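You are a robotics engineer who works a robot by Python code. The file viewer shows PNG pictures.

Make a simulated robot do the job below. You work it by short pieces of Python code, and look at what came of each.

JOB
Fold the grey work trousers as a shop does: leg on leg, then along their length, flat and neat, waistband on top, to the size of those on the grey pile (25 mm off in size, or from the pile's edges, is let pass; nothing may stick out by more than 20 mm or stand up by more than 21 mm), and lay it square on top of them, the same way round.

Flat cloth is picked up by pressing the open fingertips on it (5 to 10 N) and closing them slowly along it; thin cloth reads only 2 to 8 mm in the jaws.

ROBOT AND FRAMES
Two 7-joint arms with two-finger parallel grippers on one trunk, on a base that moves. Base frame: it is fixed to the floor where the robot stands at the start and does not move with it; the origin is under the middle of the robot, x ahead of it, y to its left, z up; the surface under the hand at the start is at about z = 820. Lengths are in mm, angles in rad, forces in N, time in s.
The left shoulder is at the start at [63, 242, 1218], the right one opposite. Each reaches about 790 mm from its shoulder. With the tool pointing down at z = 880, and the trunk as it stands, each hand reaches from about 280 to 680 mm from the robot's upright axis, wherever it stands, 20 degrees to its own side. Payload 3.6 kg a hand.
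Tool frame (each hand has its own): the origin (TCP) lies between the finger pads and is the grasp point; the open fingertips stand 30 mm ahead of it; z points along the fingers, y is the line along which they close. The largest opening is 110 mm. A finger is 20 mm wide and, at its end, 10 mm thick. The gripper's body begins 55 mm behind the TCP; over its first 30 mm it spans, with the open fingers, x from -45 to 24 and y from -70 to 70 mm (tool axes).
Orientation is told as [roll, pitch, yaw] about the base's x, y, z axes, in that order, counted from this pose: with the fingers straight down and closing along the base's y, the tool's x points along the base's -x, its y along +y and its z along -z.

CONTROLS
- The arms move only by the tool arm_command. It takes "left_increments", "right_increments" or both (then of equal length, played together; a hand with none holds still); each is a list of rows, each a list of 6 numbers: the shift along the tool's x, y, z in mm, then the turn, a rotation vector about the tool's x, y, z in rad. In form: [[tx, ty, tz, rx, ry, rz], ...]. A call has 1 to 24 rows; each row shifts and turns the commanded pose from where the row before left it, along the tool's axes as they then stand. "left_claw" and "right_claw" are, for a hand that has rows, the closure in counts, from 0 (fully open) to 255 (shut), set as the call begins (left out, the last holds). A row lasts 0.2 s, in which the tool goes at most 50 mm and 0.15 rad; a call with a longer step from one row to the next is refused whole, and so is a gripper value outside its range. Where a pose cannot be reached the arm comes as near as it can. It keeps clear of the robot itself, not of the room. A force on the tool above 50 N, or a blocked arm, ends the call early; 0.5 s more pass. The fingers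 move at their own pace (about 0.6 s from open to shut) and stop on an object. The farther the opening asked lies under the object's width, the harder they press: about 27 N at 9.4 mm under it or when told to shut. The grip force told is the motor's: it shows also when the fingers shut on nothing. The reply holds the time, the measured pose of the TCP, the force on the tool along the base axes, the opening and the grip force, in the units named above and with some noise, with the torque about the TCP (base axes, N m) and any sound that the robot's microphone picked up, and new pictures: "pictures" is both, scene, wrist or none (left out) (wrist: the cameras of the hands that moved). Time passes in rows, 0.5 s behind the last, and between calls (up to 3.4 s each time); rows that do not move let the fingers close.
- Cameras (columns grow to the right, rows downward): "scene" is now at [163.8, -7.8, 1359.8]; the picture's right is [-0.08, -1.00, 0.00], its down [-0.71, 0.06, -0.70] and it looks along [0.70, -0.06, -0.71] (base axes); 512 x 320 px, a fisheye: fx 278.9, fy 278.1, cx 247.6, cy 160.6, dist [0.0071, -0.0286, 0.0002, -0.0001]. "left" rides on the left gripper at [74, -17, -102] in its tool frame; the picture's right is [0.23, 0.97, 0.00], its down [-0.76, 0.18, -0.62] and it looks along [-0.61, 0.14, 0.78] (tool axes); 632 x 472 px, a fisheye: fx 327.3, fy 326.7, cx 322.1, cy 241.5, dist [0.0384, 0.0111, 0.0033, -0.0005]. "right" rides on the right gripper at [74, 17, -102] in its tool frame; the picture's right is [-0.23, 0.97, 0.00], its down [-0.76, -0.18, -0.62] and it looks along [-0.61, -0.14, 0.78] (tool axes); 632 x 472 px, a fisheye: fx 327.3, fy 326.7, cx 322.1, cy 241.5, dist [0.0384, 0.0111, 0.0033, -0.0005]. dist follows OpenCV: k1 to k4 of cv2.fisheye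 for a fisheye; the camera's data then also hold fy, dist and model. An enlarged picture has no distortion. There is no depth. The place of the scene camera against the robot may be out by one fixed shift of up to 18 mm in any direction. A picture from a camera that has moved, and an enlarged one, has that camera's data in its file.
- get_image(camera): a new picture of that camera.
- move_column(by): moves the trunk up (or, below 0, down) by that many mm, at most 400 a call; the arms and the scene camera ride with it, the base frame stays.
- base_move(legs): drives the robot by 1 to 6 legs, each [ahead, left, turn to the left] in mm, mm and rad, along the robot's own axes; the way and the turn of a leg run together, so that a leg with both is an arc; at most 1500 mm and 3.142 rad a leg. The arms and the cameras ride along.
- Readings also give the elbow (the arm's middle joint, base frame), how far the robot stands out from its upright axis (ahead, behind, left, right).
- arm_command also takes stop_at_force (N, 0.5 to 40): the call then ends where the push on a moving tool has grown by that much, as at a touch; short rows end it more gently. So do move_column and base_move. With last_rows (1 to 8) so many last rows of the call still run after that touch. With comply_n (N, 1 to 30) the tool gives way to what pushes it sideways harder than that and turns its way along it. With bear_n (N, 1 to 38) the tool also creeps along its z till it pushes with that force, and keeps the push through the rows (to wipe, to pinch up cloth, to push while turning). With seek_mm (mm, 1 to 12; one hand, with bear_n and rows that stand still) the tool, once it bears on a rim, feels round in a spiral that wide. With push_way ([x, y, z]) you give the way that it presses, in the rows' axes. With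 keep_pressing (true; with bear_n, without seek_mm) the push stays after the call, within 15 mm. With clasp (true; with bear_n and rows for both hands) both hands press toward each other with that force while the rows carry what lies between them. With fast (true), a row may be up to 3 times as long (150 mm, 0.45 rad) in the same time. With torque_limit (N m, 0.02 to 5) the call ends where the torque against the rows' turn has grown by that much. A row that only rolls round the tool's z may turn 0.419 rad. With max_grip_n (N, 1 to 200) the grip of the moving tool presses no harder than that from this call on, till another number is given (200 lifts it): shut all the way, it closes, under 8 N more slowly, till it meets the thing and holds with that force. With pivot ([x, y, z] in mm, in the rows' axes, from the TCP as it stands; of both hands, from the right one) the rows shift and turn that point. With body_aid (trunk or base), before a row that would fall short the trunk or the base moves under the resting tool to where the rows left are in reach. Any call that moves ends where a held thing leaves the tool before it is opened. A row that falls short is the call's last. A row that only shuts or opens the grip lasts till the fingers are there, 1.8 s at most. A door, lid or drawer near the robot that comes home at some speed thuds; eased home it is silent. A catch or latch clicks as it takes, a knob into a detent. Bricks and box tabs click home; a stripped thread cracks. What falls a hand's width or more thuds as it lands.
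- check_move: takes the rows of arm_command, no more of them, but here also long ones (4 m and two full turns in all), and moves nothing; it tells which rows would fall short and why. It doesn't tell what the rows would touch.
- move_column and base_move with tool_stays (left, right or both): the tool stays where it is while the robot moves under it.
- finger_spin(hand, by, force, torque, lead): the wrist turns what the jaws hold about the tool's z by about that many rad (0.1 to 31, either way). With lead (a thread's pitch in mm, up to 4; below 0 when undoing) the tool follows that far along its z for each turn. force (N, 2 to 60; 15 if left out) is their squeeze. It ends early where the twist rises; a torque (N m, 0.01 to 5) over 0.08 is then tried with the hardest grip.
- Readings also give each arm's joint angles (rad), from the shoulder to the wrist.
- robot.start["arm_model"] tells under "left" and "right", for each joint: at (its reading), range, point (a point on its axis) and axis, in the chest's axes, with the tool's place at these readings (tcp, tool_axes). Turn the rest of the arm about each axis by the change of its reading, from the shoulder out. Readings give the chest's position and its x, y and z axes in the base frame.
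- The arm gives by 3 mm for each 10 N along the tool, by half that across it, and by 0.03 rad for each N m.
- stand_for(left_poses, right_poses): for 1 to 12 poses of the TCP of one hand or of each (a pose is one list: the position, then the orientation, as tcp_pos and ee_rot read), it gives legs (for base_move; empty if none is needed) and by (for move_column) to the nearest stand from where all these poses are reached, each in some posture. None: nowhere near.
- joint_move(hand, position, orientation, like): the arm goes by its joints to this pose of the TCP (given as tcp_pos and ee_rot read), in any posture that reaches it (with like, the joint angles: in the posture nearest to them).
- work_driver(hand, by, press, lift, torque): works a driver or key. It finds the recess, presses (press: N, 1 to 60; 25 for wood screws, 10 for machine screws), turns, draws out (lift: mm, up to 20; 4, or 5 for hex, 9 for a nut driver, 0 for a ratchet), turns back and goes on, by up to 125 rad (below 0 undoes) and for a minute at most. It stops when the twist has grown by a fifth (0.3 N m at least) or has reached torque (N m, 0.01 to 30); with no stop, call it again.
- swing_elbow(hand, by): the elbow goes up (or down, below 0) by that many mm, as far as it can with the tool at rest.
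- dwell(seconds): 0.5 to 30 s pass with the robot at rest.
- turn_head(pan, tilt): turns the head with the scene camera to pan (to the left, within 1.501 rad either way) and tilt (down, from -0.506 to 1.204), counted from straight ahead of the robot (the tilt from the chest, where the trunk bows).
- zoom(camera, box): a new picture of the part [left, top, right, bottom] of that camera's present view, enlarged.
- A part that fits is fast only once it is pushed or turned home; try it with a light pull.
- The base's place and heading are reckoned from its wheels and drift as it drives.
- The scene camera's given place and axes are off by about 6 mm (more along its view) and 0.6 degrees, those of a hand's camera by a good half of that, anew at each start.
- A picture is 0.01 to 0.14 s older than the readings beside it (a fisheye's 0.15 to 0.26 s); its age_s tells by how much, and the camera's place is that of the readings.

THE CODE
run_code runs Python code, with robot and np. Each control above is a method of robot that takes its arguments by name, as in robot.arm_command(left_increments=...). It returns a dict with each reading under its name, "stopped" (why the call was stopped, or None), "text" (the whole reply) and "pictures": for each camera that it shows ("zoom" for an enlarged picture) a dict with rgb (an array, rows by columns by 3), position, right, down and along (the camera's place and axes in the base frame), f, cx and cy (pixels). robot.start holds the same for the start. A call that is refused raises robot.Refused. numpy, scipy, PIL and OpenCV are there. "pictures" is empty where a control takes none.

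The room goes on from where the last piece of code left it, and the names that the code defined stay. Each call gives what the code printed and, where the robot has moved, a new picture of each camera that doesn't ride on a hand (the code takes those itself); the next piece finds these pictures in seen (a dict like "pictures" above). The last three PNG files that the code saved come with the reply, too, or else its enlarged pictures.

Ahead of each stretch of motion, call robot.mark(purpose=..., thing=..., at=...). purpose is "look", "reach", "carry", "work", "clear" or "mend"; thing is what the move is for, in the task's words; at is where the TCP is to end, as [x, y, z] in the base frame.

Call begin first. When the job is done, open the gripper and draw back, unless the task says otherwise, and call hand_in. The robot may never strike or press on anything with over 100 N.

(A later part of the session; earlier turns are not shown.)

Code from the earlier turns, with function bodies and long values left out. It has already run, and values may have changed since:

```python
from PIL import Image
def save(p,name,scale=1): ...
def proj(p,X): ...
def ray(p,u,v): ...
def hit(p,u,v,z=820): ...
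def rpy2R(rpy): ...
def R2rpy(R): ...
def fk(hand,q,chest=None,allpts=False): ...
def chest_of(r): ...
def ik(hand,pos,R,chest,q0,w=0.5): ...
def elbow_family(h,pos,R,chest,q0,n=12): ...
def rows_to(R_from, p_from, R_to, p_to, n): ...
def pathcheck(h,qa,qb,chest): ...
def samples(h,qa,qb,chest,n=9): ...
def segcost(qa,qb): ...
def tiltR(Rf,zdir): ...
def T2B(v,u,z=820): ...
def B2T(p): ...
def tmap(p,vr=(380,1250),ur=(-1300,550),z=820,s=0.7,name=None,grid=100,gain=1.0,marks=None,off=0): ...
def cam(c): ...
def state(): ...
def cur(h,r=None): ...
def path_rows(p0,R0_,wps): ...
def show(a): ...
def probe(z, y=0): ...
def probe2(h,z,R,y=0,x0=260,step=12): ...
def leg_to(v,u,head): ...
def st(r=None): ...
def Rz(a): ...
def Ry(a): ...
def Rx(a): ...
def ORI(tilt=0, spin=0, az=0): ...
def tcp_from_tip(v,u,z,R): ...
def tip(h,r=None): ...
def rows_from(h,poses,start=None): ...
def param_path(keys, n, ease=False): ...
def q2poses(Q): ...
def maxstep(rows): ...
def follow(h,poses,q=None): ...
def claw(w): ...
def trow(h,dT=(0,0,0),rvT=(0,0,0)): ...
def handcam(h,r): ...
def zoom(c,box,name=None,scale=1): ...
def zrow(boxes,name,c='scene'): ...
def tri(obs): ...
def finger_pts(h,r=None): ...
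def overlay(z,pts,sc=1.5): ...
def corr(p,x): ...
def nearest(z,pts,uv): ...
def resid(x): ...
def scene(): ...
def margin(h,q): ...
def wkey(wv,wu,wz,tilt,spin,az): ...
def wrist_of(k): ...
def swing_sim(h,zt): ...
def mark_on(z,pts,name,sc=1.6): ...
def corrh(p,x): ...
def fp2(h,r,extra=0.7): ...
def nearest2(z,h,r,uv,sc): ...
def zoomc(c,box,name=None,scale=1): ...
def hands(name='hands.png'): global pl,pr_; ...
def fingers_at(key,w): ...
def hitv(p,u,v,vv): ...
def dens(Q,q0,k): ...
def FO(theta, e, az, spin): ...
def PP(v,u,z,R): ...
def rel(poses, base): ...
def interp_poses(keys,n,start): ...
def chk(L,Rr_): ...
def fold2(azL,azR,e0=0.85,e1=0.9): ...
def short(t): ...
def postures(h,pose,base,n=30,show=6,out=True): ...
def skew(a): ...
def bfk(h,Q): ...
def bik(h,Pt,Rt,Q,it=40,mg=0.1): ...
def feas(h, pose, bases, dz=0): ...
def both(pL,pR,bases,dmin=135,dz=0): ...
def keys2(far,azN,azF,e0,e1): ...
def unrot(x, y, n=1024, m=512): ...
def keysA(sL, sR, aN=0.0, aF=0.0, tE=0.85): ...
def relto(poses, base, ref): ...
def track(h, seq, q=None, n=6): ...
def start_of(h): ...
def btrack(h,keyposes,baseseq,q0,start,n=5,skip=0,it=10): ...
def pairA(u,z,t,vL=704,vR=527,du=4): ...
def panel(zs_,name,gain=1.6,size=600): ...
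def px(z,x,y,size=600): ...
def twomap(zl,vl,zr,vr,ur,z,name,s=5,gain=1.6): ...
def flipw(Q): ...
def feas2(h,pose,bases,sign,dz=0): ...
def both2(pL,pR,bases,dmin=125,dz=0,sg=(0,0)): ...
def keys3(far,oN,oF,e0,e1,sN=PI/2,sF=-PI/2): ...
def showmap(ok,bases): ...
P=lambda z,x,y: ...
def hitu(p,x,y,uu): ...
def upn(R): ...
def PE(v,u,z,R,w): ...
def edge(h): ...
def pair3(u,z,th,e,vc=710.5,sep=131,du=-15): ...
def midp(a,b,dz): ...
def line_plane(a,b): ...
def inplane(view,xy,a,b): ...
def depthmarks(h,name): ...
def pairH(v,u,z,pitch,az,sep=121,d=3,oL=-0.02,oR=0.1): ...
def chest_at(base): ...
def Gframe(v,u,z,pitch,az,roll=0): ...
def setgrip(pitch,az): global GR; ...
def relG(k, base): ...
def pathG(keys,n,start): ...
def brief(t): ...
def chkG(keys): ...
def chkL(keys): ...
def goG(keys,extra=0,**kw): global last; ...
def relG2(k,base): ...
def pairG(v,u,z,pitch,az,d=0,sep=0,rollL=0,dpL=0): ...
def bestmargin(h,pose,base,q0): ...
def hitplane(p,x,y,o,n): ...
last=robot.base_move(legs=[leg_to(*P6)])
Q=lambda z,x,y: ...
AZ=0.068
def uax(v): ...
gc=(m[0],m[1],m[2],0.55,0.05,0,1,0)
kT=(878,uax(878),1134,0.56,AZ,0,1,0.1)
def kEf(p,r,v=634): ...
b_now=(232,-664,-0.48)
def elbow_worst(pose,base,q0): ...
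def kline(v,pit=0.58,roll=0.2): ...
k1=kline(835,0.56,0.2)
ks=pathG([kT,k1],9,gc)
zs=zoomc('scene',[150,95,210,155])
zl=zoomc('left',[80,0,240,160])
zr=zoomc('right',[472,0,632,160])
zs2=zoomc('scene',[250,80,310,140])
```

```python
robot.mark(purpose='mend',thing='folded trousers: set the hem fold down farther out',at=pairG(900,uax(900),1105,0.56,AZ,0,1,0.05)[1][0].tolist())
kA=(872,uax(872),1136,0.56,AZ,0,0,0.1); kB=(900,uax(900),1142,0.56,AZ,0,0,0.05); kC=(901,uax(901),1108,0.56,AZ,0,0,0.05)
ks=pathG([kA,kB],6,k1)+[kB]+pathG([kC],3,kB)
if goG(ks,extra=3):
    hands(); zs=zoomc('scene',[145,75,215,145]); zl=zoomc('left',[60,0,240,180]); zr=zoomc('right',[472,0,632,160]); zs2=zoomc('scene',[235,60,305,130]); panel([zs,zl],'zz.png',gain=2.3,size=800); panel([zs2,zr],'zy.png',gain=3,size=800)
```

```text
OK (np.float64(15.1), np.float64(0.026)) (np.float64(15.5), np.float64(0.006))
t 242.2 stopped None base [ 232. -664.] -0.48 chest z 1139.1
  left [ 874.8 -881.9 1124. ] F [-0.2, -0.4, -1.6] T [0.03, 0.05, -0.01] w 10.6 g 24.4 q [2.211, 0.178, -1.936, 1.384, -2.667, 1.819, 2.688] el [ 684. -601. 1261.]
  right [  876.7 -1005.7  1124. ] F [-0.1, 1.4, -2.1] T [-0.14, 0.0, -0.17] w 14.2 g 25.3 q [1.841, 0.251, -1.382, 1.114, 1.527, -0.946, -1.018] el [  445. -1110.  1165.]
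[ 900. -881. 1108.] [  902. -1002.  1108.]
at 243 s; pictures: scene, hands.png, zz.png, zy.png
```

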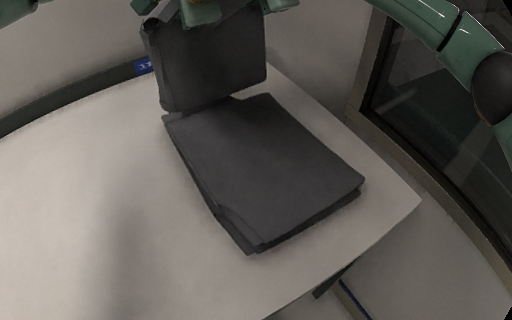

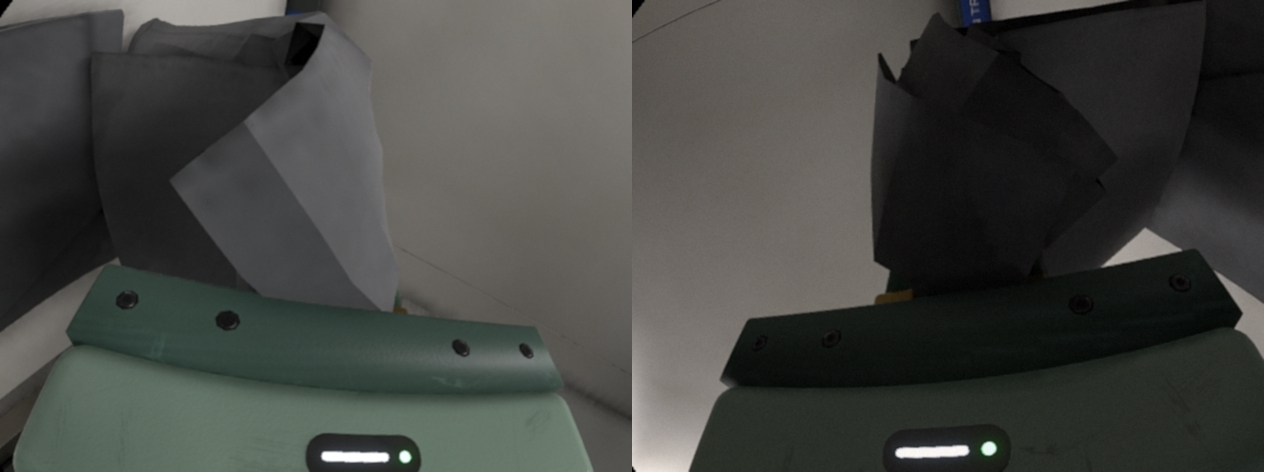

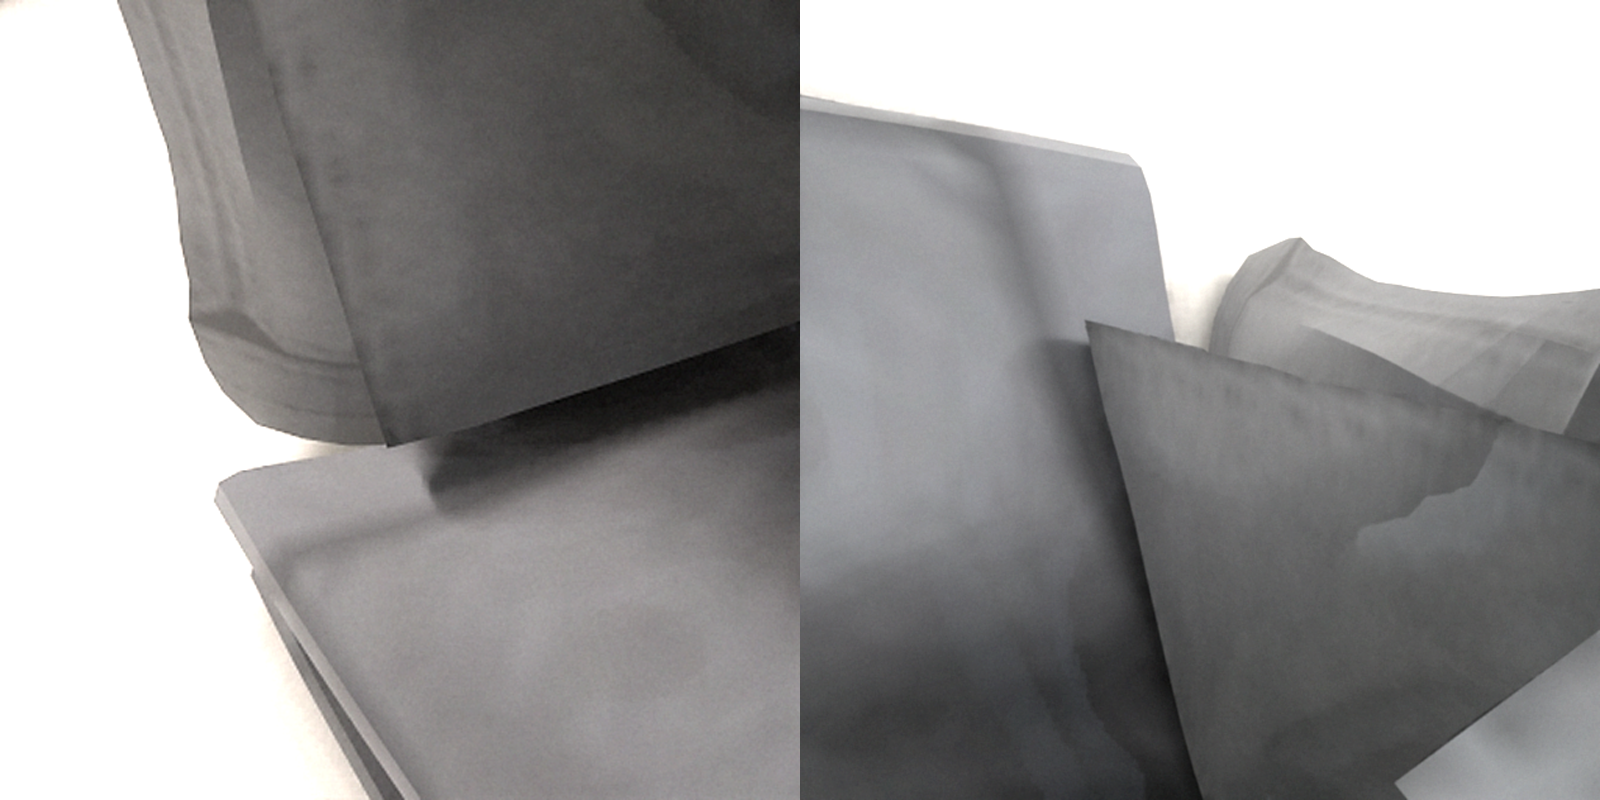

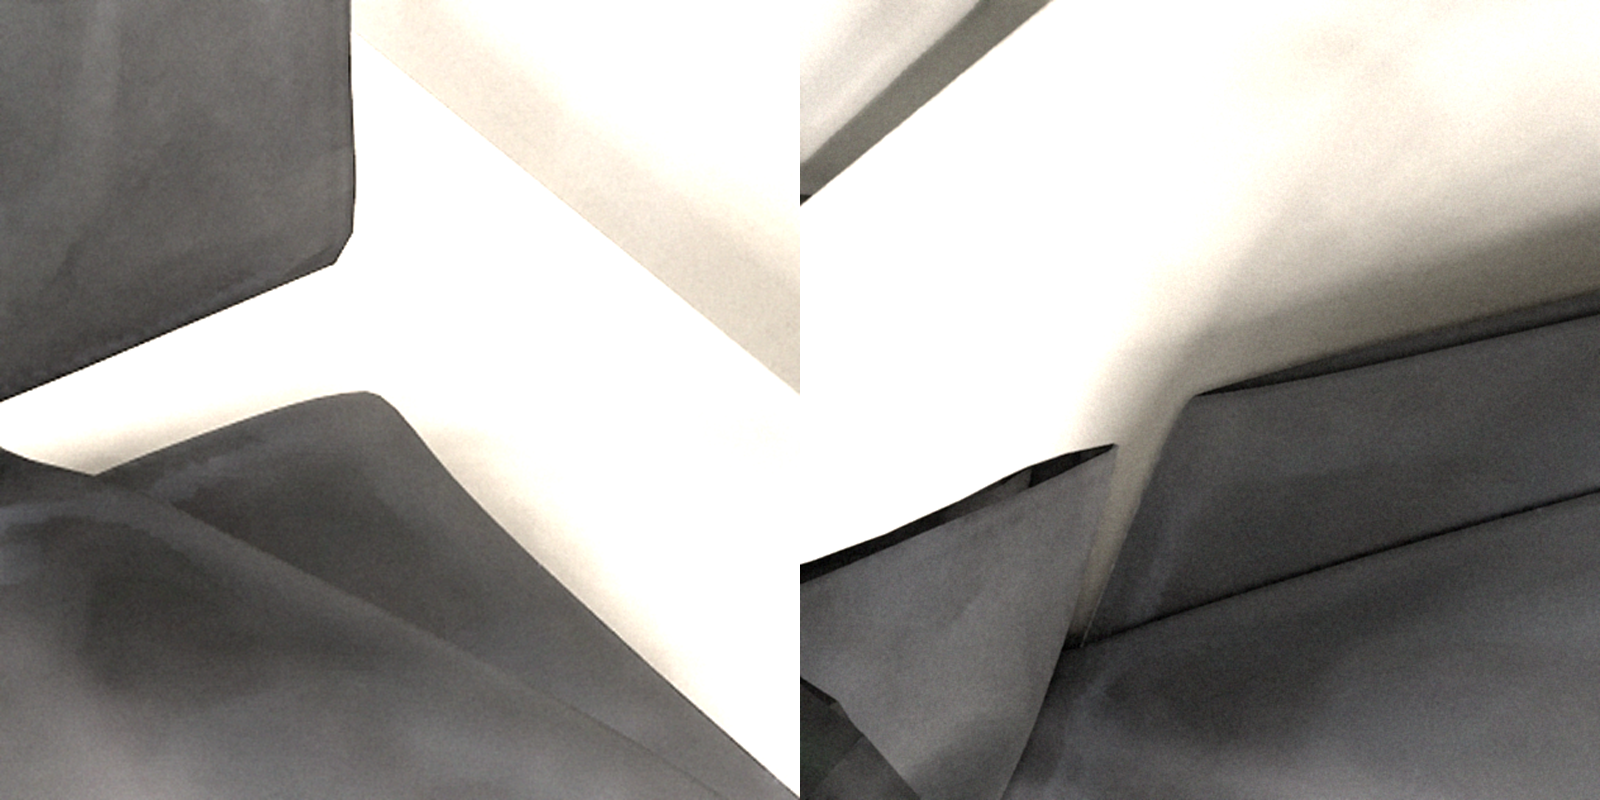

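```python
print('my B-left',tri([P(zs,388,447),P(zl,287,321)]),'my B-right',tri([P(zs2,335,263),P(zr,316,444)]))
print('my waist',tri([P(zs,257,424),P(zl,448,255)]),tri([P(zs,190,318),P(zl,500,238)]))
print('pile w-left',tri([P(zs,220,487),P(zl,332,156)]),'pile B-right',tri([P(zs2,372,393),P(zr,393,396)]))
# where the straight B edge would meet its shadow
print('shadow corner on pile top',B2T(hit(*P(zs,432,508),857)).round(),B2T(hit(*P(zl,240,340),857)).round(),tri([P(zs,428,500),P(zl,238,342)]))
```

```text
my B-left (array([ 906. , -847.5,  875.2]), array([0.4, 0.4])) my B-right (array([  911.5, -1076.2,   888.1]), array([2.1, 2.1]))
my waist (array([ 967. , -829.7,  844.5]), array([0.7, 0.7])) (array([ 960.8, -821.2,  881.2]), array([0.5, 0.5]))
pile w-left (array([ 933.8, -813.7,  856.2]), array([1.3, 1.3])) pile B-right (array([  905.6, -1085.3,   853.6]), array([2.2, 2.2]))
shadow corner on pile top [ 905. -854.  857.] [ 902. -855.  857.] (array([ 898.7, -853.3,  864.4]), array([0.9, 0.9]))
at 243 s; pictures: none, as the robot has not moved
```

```python
robot.mark(purpose='carry',thing='folded trousers onto the grey pile',at=pairG(640,uax(640),874,0.85,AZ)[1][0].tolist())
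k2=(838,uax(838),1060,0.56,AZ,0,0,0.15)
ks=pathG([(895,uax(895),1091,0.56,AZ,0,0,0.05),(868,uax(868),1080,0.56,AZ,0,0,0.1),k2],7,kC)
print(elbow_worst(pairG(*k2)[1],b_now,np.array(last['right_joint angles'])))
if goG(ks,extra=2):
    hands(); zs=zoomc('scene',[145,75,215,145]); zl=zoomc('left',[60,0,240,180]); zr=zoomc('right',[472,0,632,160]); zs2=zoomc('scene',[235,60,305,130]); panel([zs,zl],'zz.png',gain=2.3,size=800); panel([zs2,zr],'zy.png',gain=3,size=800)
```

```text
(np.float64(0.0), np.float64(1.52), array([  399., -1162.,  1133.]), -1163)
OK (np.float64(11.9), np.float64(0.02)) (np.float64(12.1), np.float64(0.004))
t 245.1 stopped None base [ 232. -664.] -0.48 chest z 1138.3
  left [ 811.7 -885.2 1076.3] F [-0.2, -1.0, -1.2] T [-0.05, 0.03, 0.03] w 10.6 g 24.6 q [2.213, 0.131, -1.986, 1.595, -2.705, 1.936, 2.779] el [ 680. -614. 1259.]
  right [  814.3 -1009.4  1076.4] F [0.0, 1.8, -1.8] T [-0.15, -0.03, -0.17] w 14.2 g 26.0 q [1.777, 0.482, -1.445, 1.524, 1.33, -0.925, -0.752] el [  399. -1163.  1141.]
[ 837. -884. 1060.] [  839. -1005.  1060.]
at 246 s; pictures: scene, hands.png, zz.png, zy.png
```

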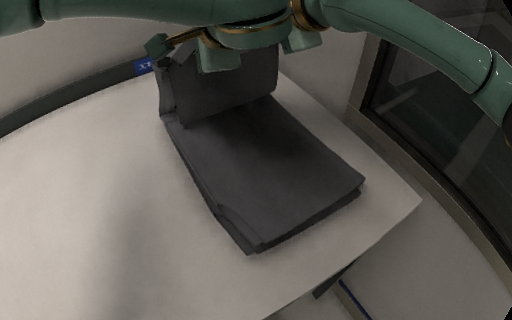

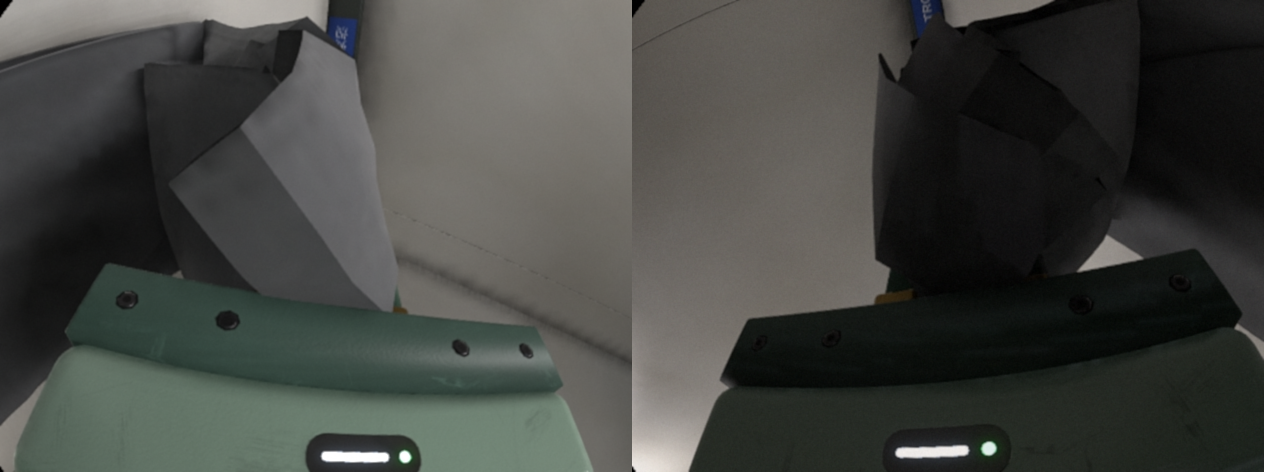

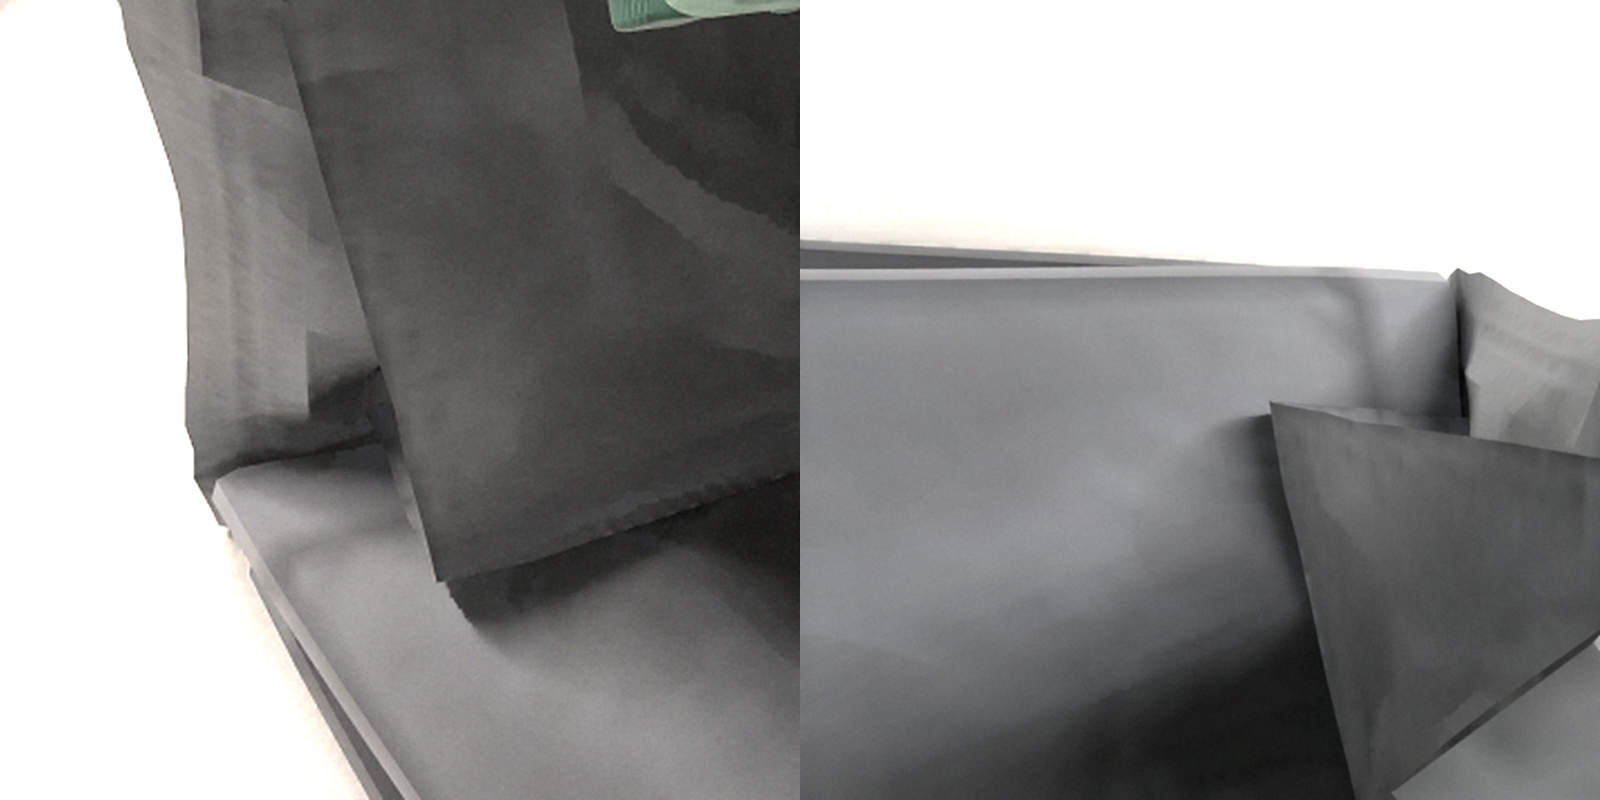

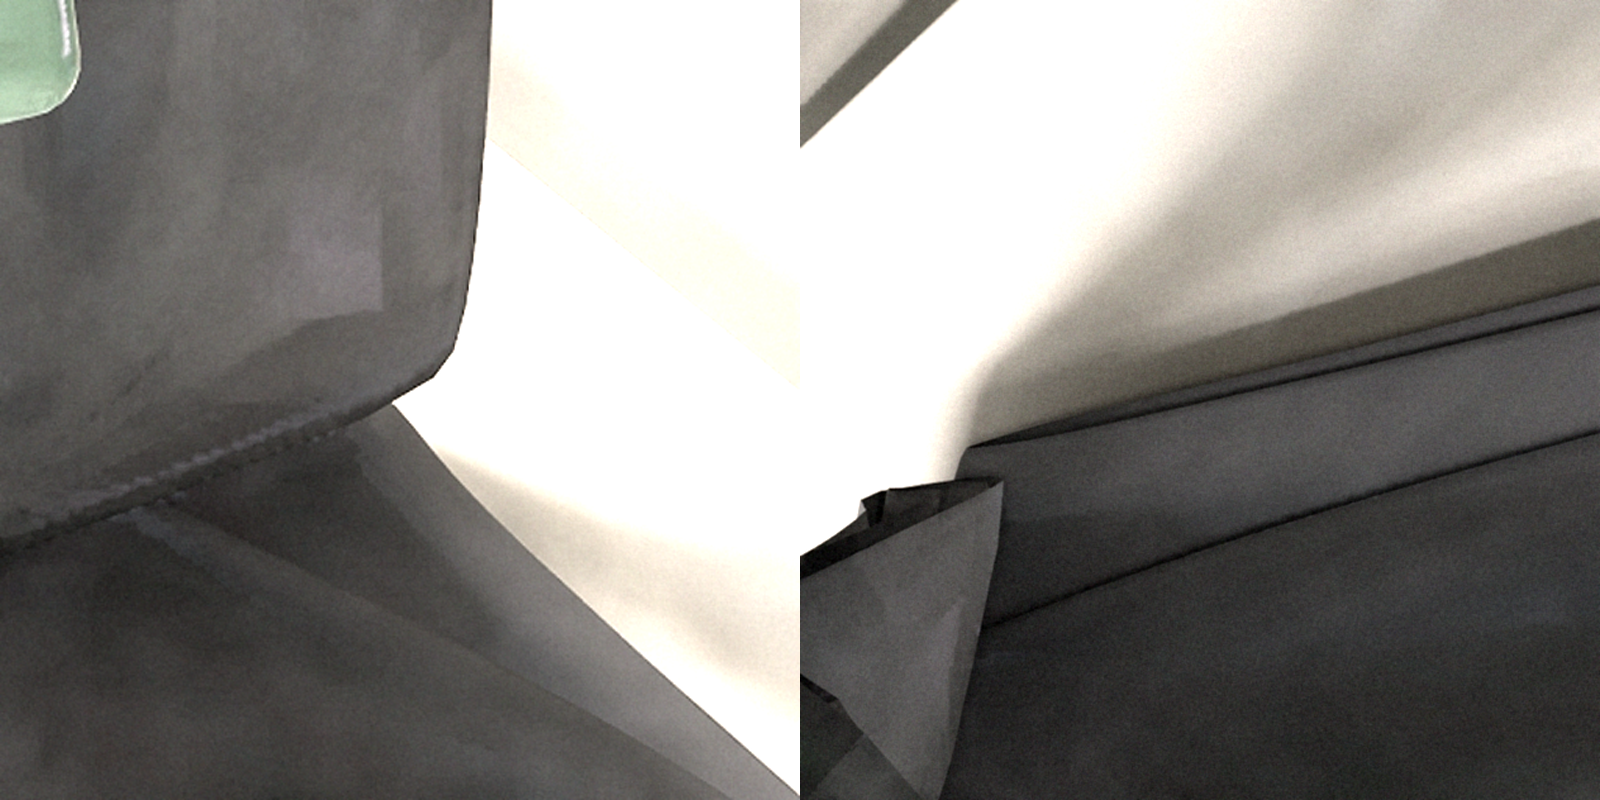

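```python
print('bend L',tri([P(zs,438,581),P(zl,470,402)]),'bend R',tri([P(zs2,435,377),P(zr,203,482)]))
print('waist',tri([P(zs,196,480),P(zl,660,270)]),tri([P(zs,186,428),P(zl,680,273)]))
z5=zoomc('left',[130,40,210,120]); z6=zoomc('scene',[165,100,200,135]); panel([z6,z5],'zz.png',gain=3,size=800)
```

```text
bend L (array([ 861.3, -843.7,  873.6]), array([0.5, 0.5])) bend R (array([  864.2, -1075.2,   886.3]), array([1.7, 1.7]))
waist (array([ 942.2, -811.1,  852.6]), array([0.5, 0.5])) (array([ 930.4, -811.2,  875.4]), array([0.4, 0.4]))
at 246 s; pictures: zz.png
```

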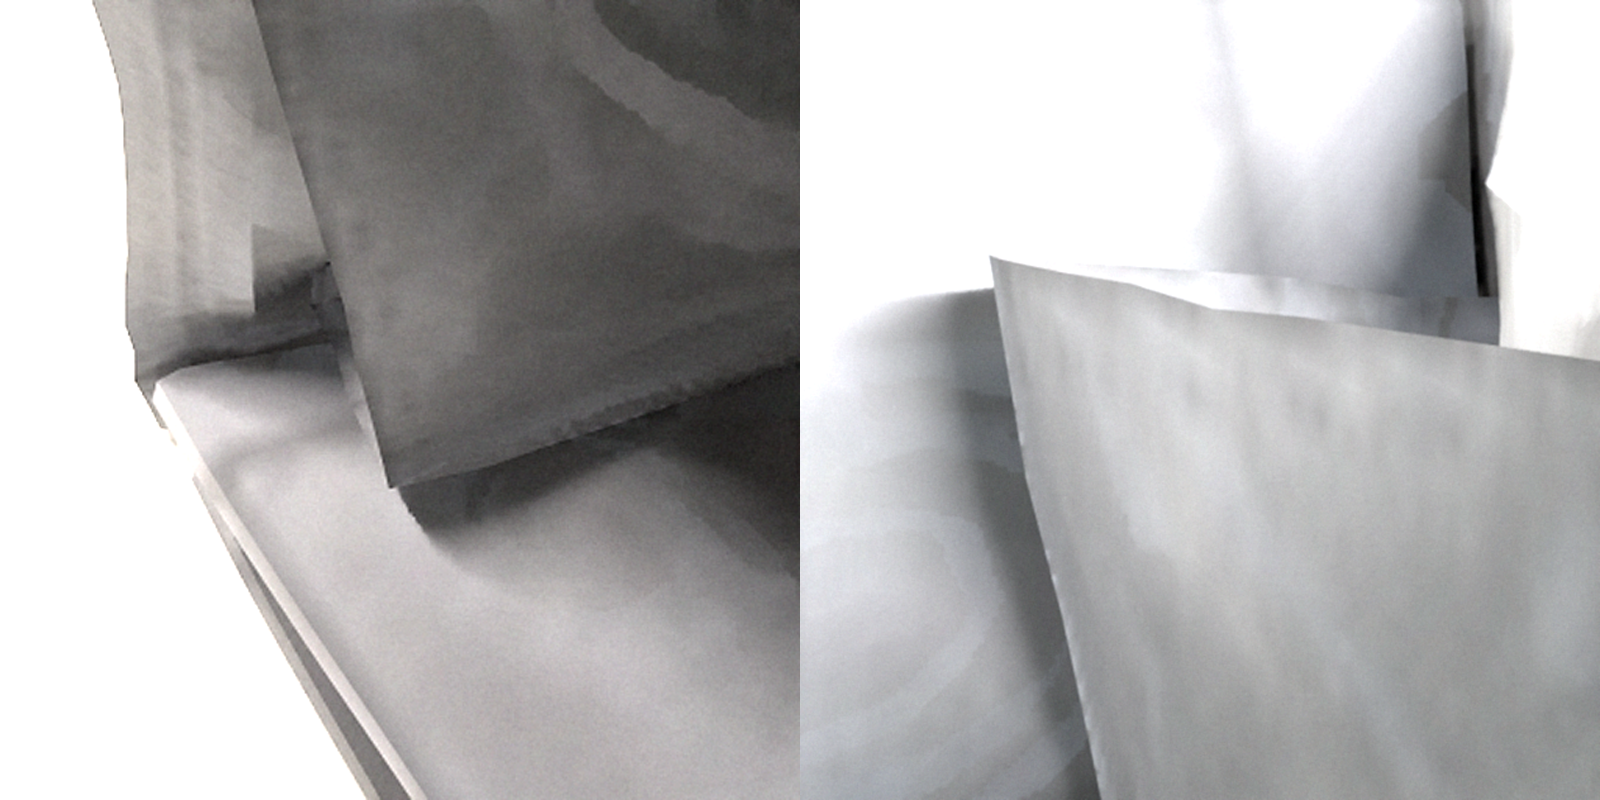

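```python
S1=(158,-602,-0.55); kE=(645,uax(645),876,0.85,AZ,0,0,0.55); kMid=(745,uax(745),968,0.65,AZ,0,0,0.35)
ks=pathG([relG2(k2,S1)],4,k2)+pathG([relG2(kMid,S1),relG2(kE,S1)],12,relG2(k2,S1))
t=chkG(ks); print(t)
if t=='OK':
    last=robot.base_move(legs=[leg_to(*S1)],tool_stays='both'); st(); print(tip('left'),tip('right')); hands()
```

```text
OK
t 248.6 stopped None base [ 151. -605.] -0.548 chest z 1137.9
  left [ 812.7 -883.3 1076. ] F [-0.3, -0.3, -1.2] T [-0.07, 0.02, 0.01] w 10.6 g 24.2 q [2.084, 0.07, -1.97, 1.152, -2.683, 1.756, 2.613] el [ 610. -606. 1222.]
  right [  815.9 -1007.9  1075.7] F [0.3, 0.9, -2.0] T [-0.13, -0.01, -0.14] w 14.2 g 25.9 q [1.745, 0.103, -1.292, 0.738, 1.698, -0.859, -1.494] el [  370. -1025.  1136.]
[ 838.03831415 -882.20811091 1060.01571617] [  840.91794461 -1003.70689311  1059.66810755]
at 249 s; pictures: scene, hands.png
```

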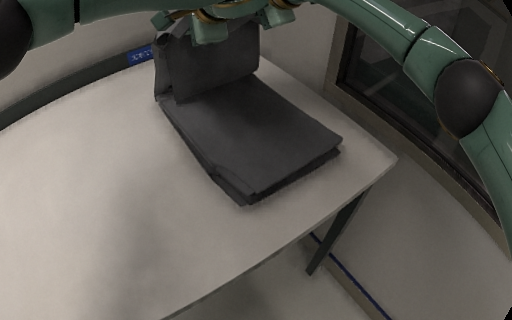

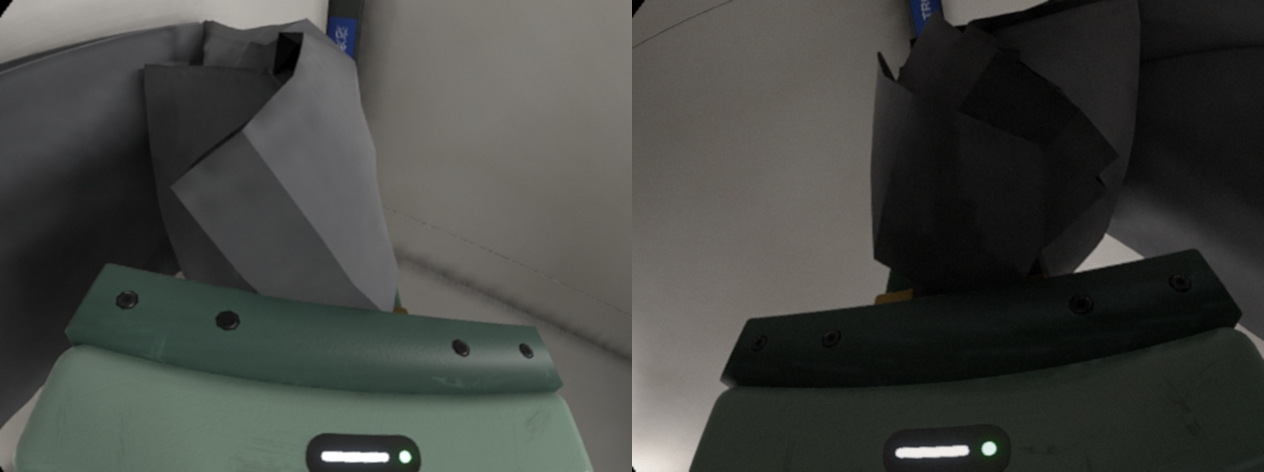

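```python
zp=zoomc('scene',[150,80,350,220]); tmap(zp,(520,980),(-1150,-780),s=2.0,name='m0.png',gain=1.8,z=856,grid=50)
m=(tip('left')+tip('right'))/2; gc=(m[0],m[1],m[2],0.56,AZ,0,0,0.15)
k3=(690,uax(690)+2,915,0.7,AZ,0,0,0.42)
ks=pathG([k3],11,gc)
print(chkG(ks+pathG([kE],4,k3)),elbow_worst(pairG(*k3)[1],(151,-605,-0.548),np.array(last['right_joint angles'])))
if goG(ks,extra=2):
    hands(); zp=zoomc('scene',[140,60,350,230],'z1.png',2)
```

```text
OK (np.float64(0.0), np.float64(1.58), array([  248., -1126.,  1055.]), -1133)
OK (np.float64(18.6), np.float64(0.027)) (np.float64(19.0), np.float64(0.013))
t 252.4 stopped None base [ 151. -605.] -0.548 chest z 1138.0
  left [ 666.1 -894.1  934.9] F [1.1, -0.5, -0.7] T [-0.09, -0.02, 0.05] w 10.6 g 24.6 q [1.948, -0.07, -2.049, 1.447, -2.693, 1.909, 2.726] el [ 593. -646. 1177.]
  right [  668.5 -1017.2   933.8] F [0.3, 0.7, -1.0] T [-0.14, -0.1, -0.13] w 14.2 g 25.8 q [1.534, 0.614, -1.478, 1.576, 1.304, -0.808, -0.965] el [  249. -1130.  1075.]
[ 689. -893.  916.] [  691. -1013.   914.]
at 252 s; pictures: scene, m0.png, hands.png, z1.png
```

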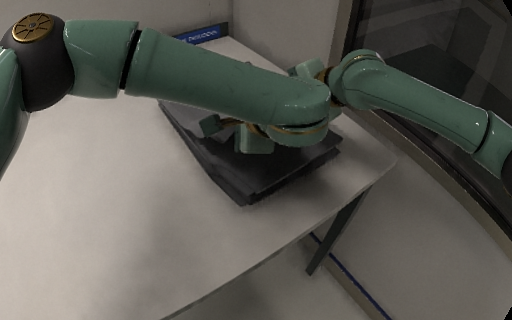

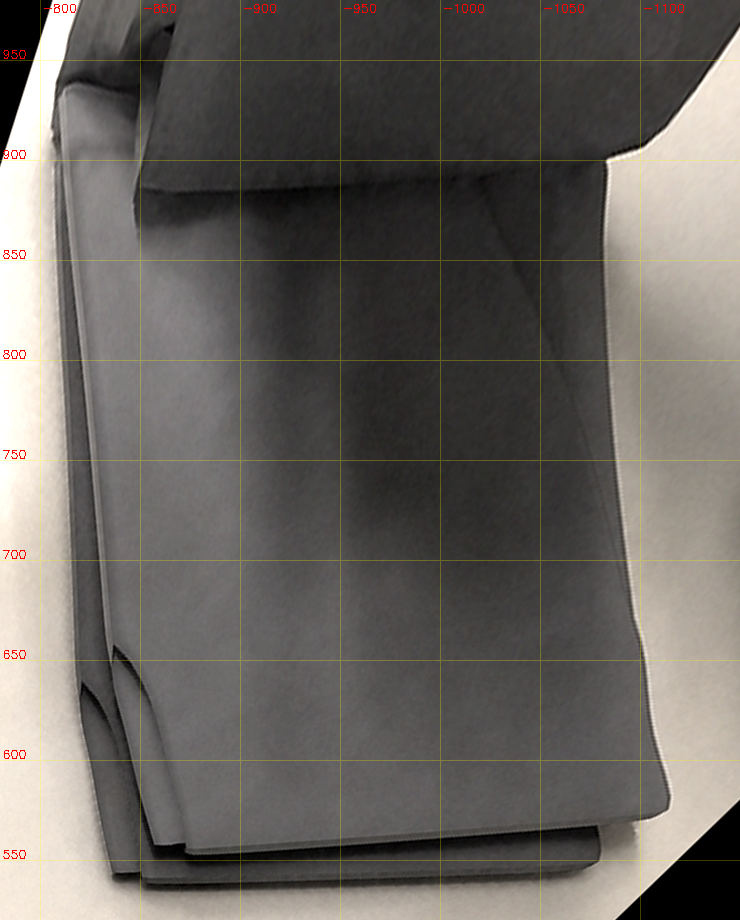

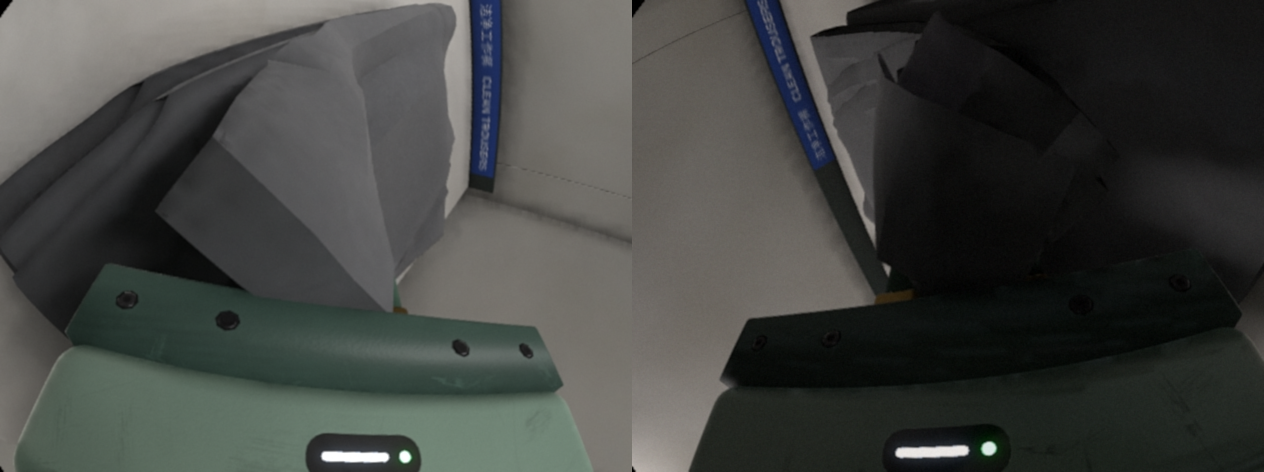

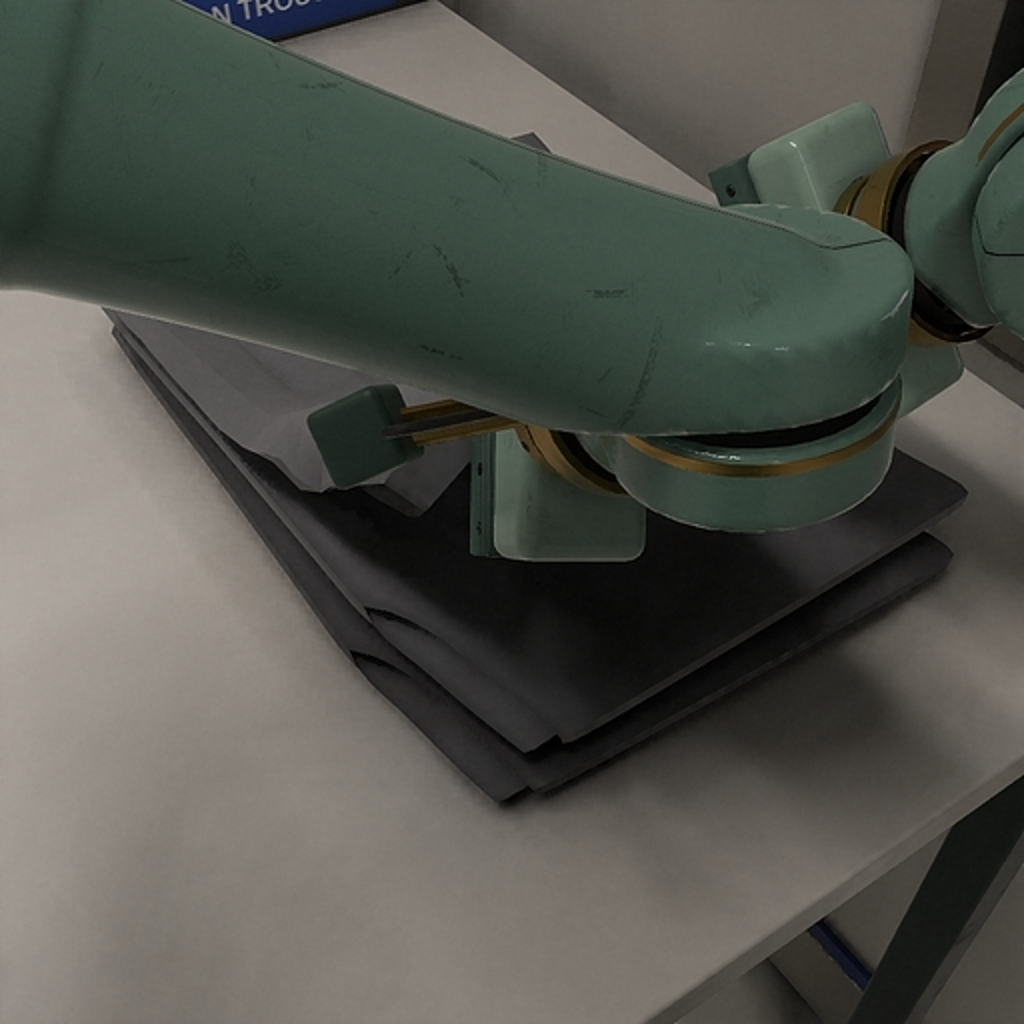

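```python
hands()
ps=scene()
Image.fromarray(ps['rgb']).resize((1024,640)).save('scene.png')
c=proj(ps,T2B(760,-960,870)); print(c)
zp=zoomc('scene',[int(c[0]-80),int(c[1]-80),int(c[0]+80),int(c[1]+80)],'zp.png')
st()
```

```text
[239.49354919 108.86301146]
t 252.4 stopped None base [ 151. -605.] -0.548 chest z 1138.0
  left [ 666.1 -894.1  934.9] F [1.1, -0.5, -0.7] T [-0.09, -0.02, 0.05] w 10.6 g 24.6 q [1.948, -0.07, -2.049, 1.447, -2.693, 1.909, 2.726] el [ 593. -646. 1177.]
  right [  668.5 -1017.2   933.8] F [0.3, 0.7, -1.0] T [-0.14, -0.1, -0.13] w 14.2 g 25.8 q [1.534, 0.614, -1.478, 1.576, 1.304, -0.808, -0.965] el [  249. -1130.  1075.]
at 252 s; pictures: hands.png, scene.png, zp.png
```

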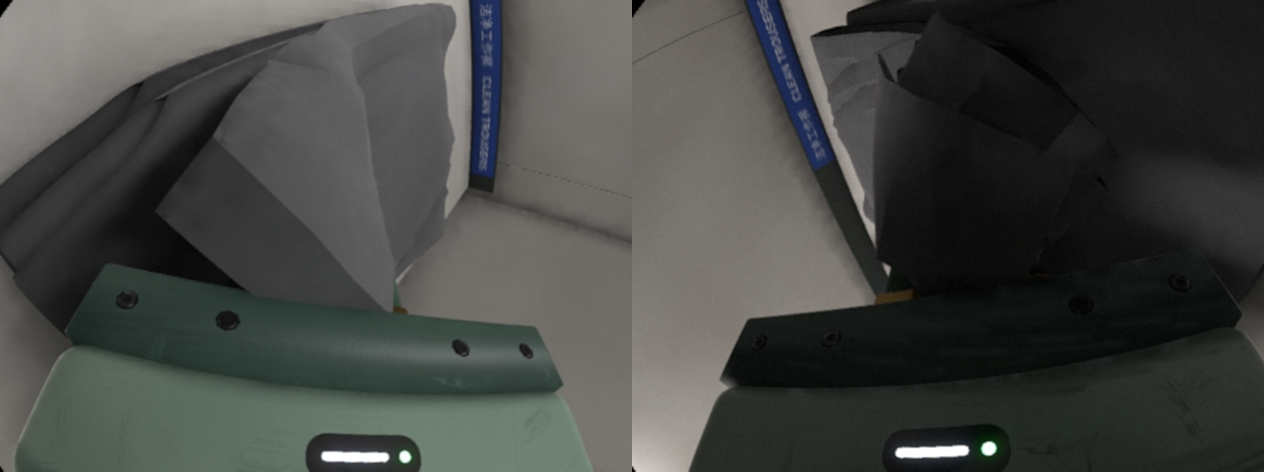

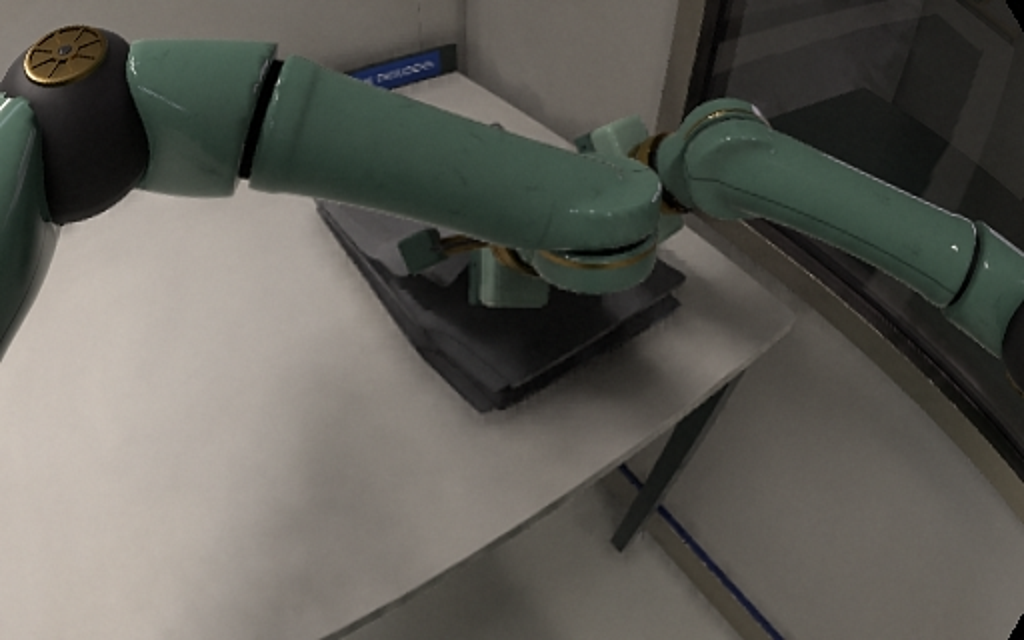

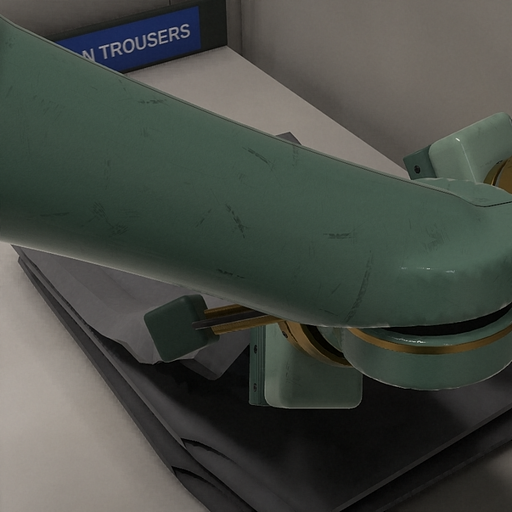

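```python
kE=(645,uax(645),876,0.85,AZ,0,0,0.55)
print(chkG(pathG([kE],4,k3)))
robot.mark(purpose="carry",thing="folded grey work trousers onto the grey pile",at=[float(x) for x in pairG(*kE)[1][0]])
ok=goG(pathG([kE],4,k3),extra=2)
hands()
ps=scene()
Image.fromarray(ps['rgb']).resize((1024,640)).save('scene.png')
c=proj(ps,T2B(760,-960,870)); print(c)
zp=zoomc('scene',[int(c[0]-100),int(c[1]-90),int(c[0]+110),int(c[1]+120)],'zp.png',2)
```

```text
OK
OK (np.float64(14.4), np.float64(0.049)) (np.float64(13.7), np.float64(0.038))
t 253.7 stopped None base [ 151. -605.] -0.546 chest z 1138.6
  left [ 626.4 -898.4  901.6] F [6.1, -0.4, 11.1] T [-0.34, -0.49, 0.15] w 11.6 g 26.9 q [1.88, -0.093, -2.007, 1.454, -2.627, 1.878, 2.66] el [ 589. -652. 1158.]
  right [  627.8 -1021.2   902.8] F [4.5, -0.3, 5.7] T [-0.26, -0.52, -0.12] w 14.5 g 27.0 q [1.525, 0.688, -1.522, 1.658, 1.384, -0.899, -0.955] el [  230. -1140.  1074.]
[ 647. -898.  879.] [  648. -1017.   881.]
[239.85106349 108.89470734]
at 254 s; pictures: scene, hands.png, scene.png, zp.png
```

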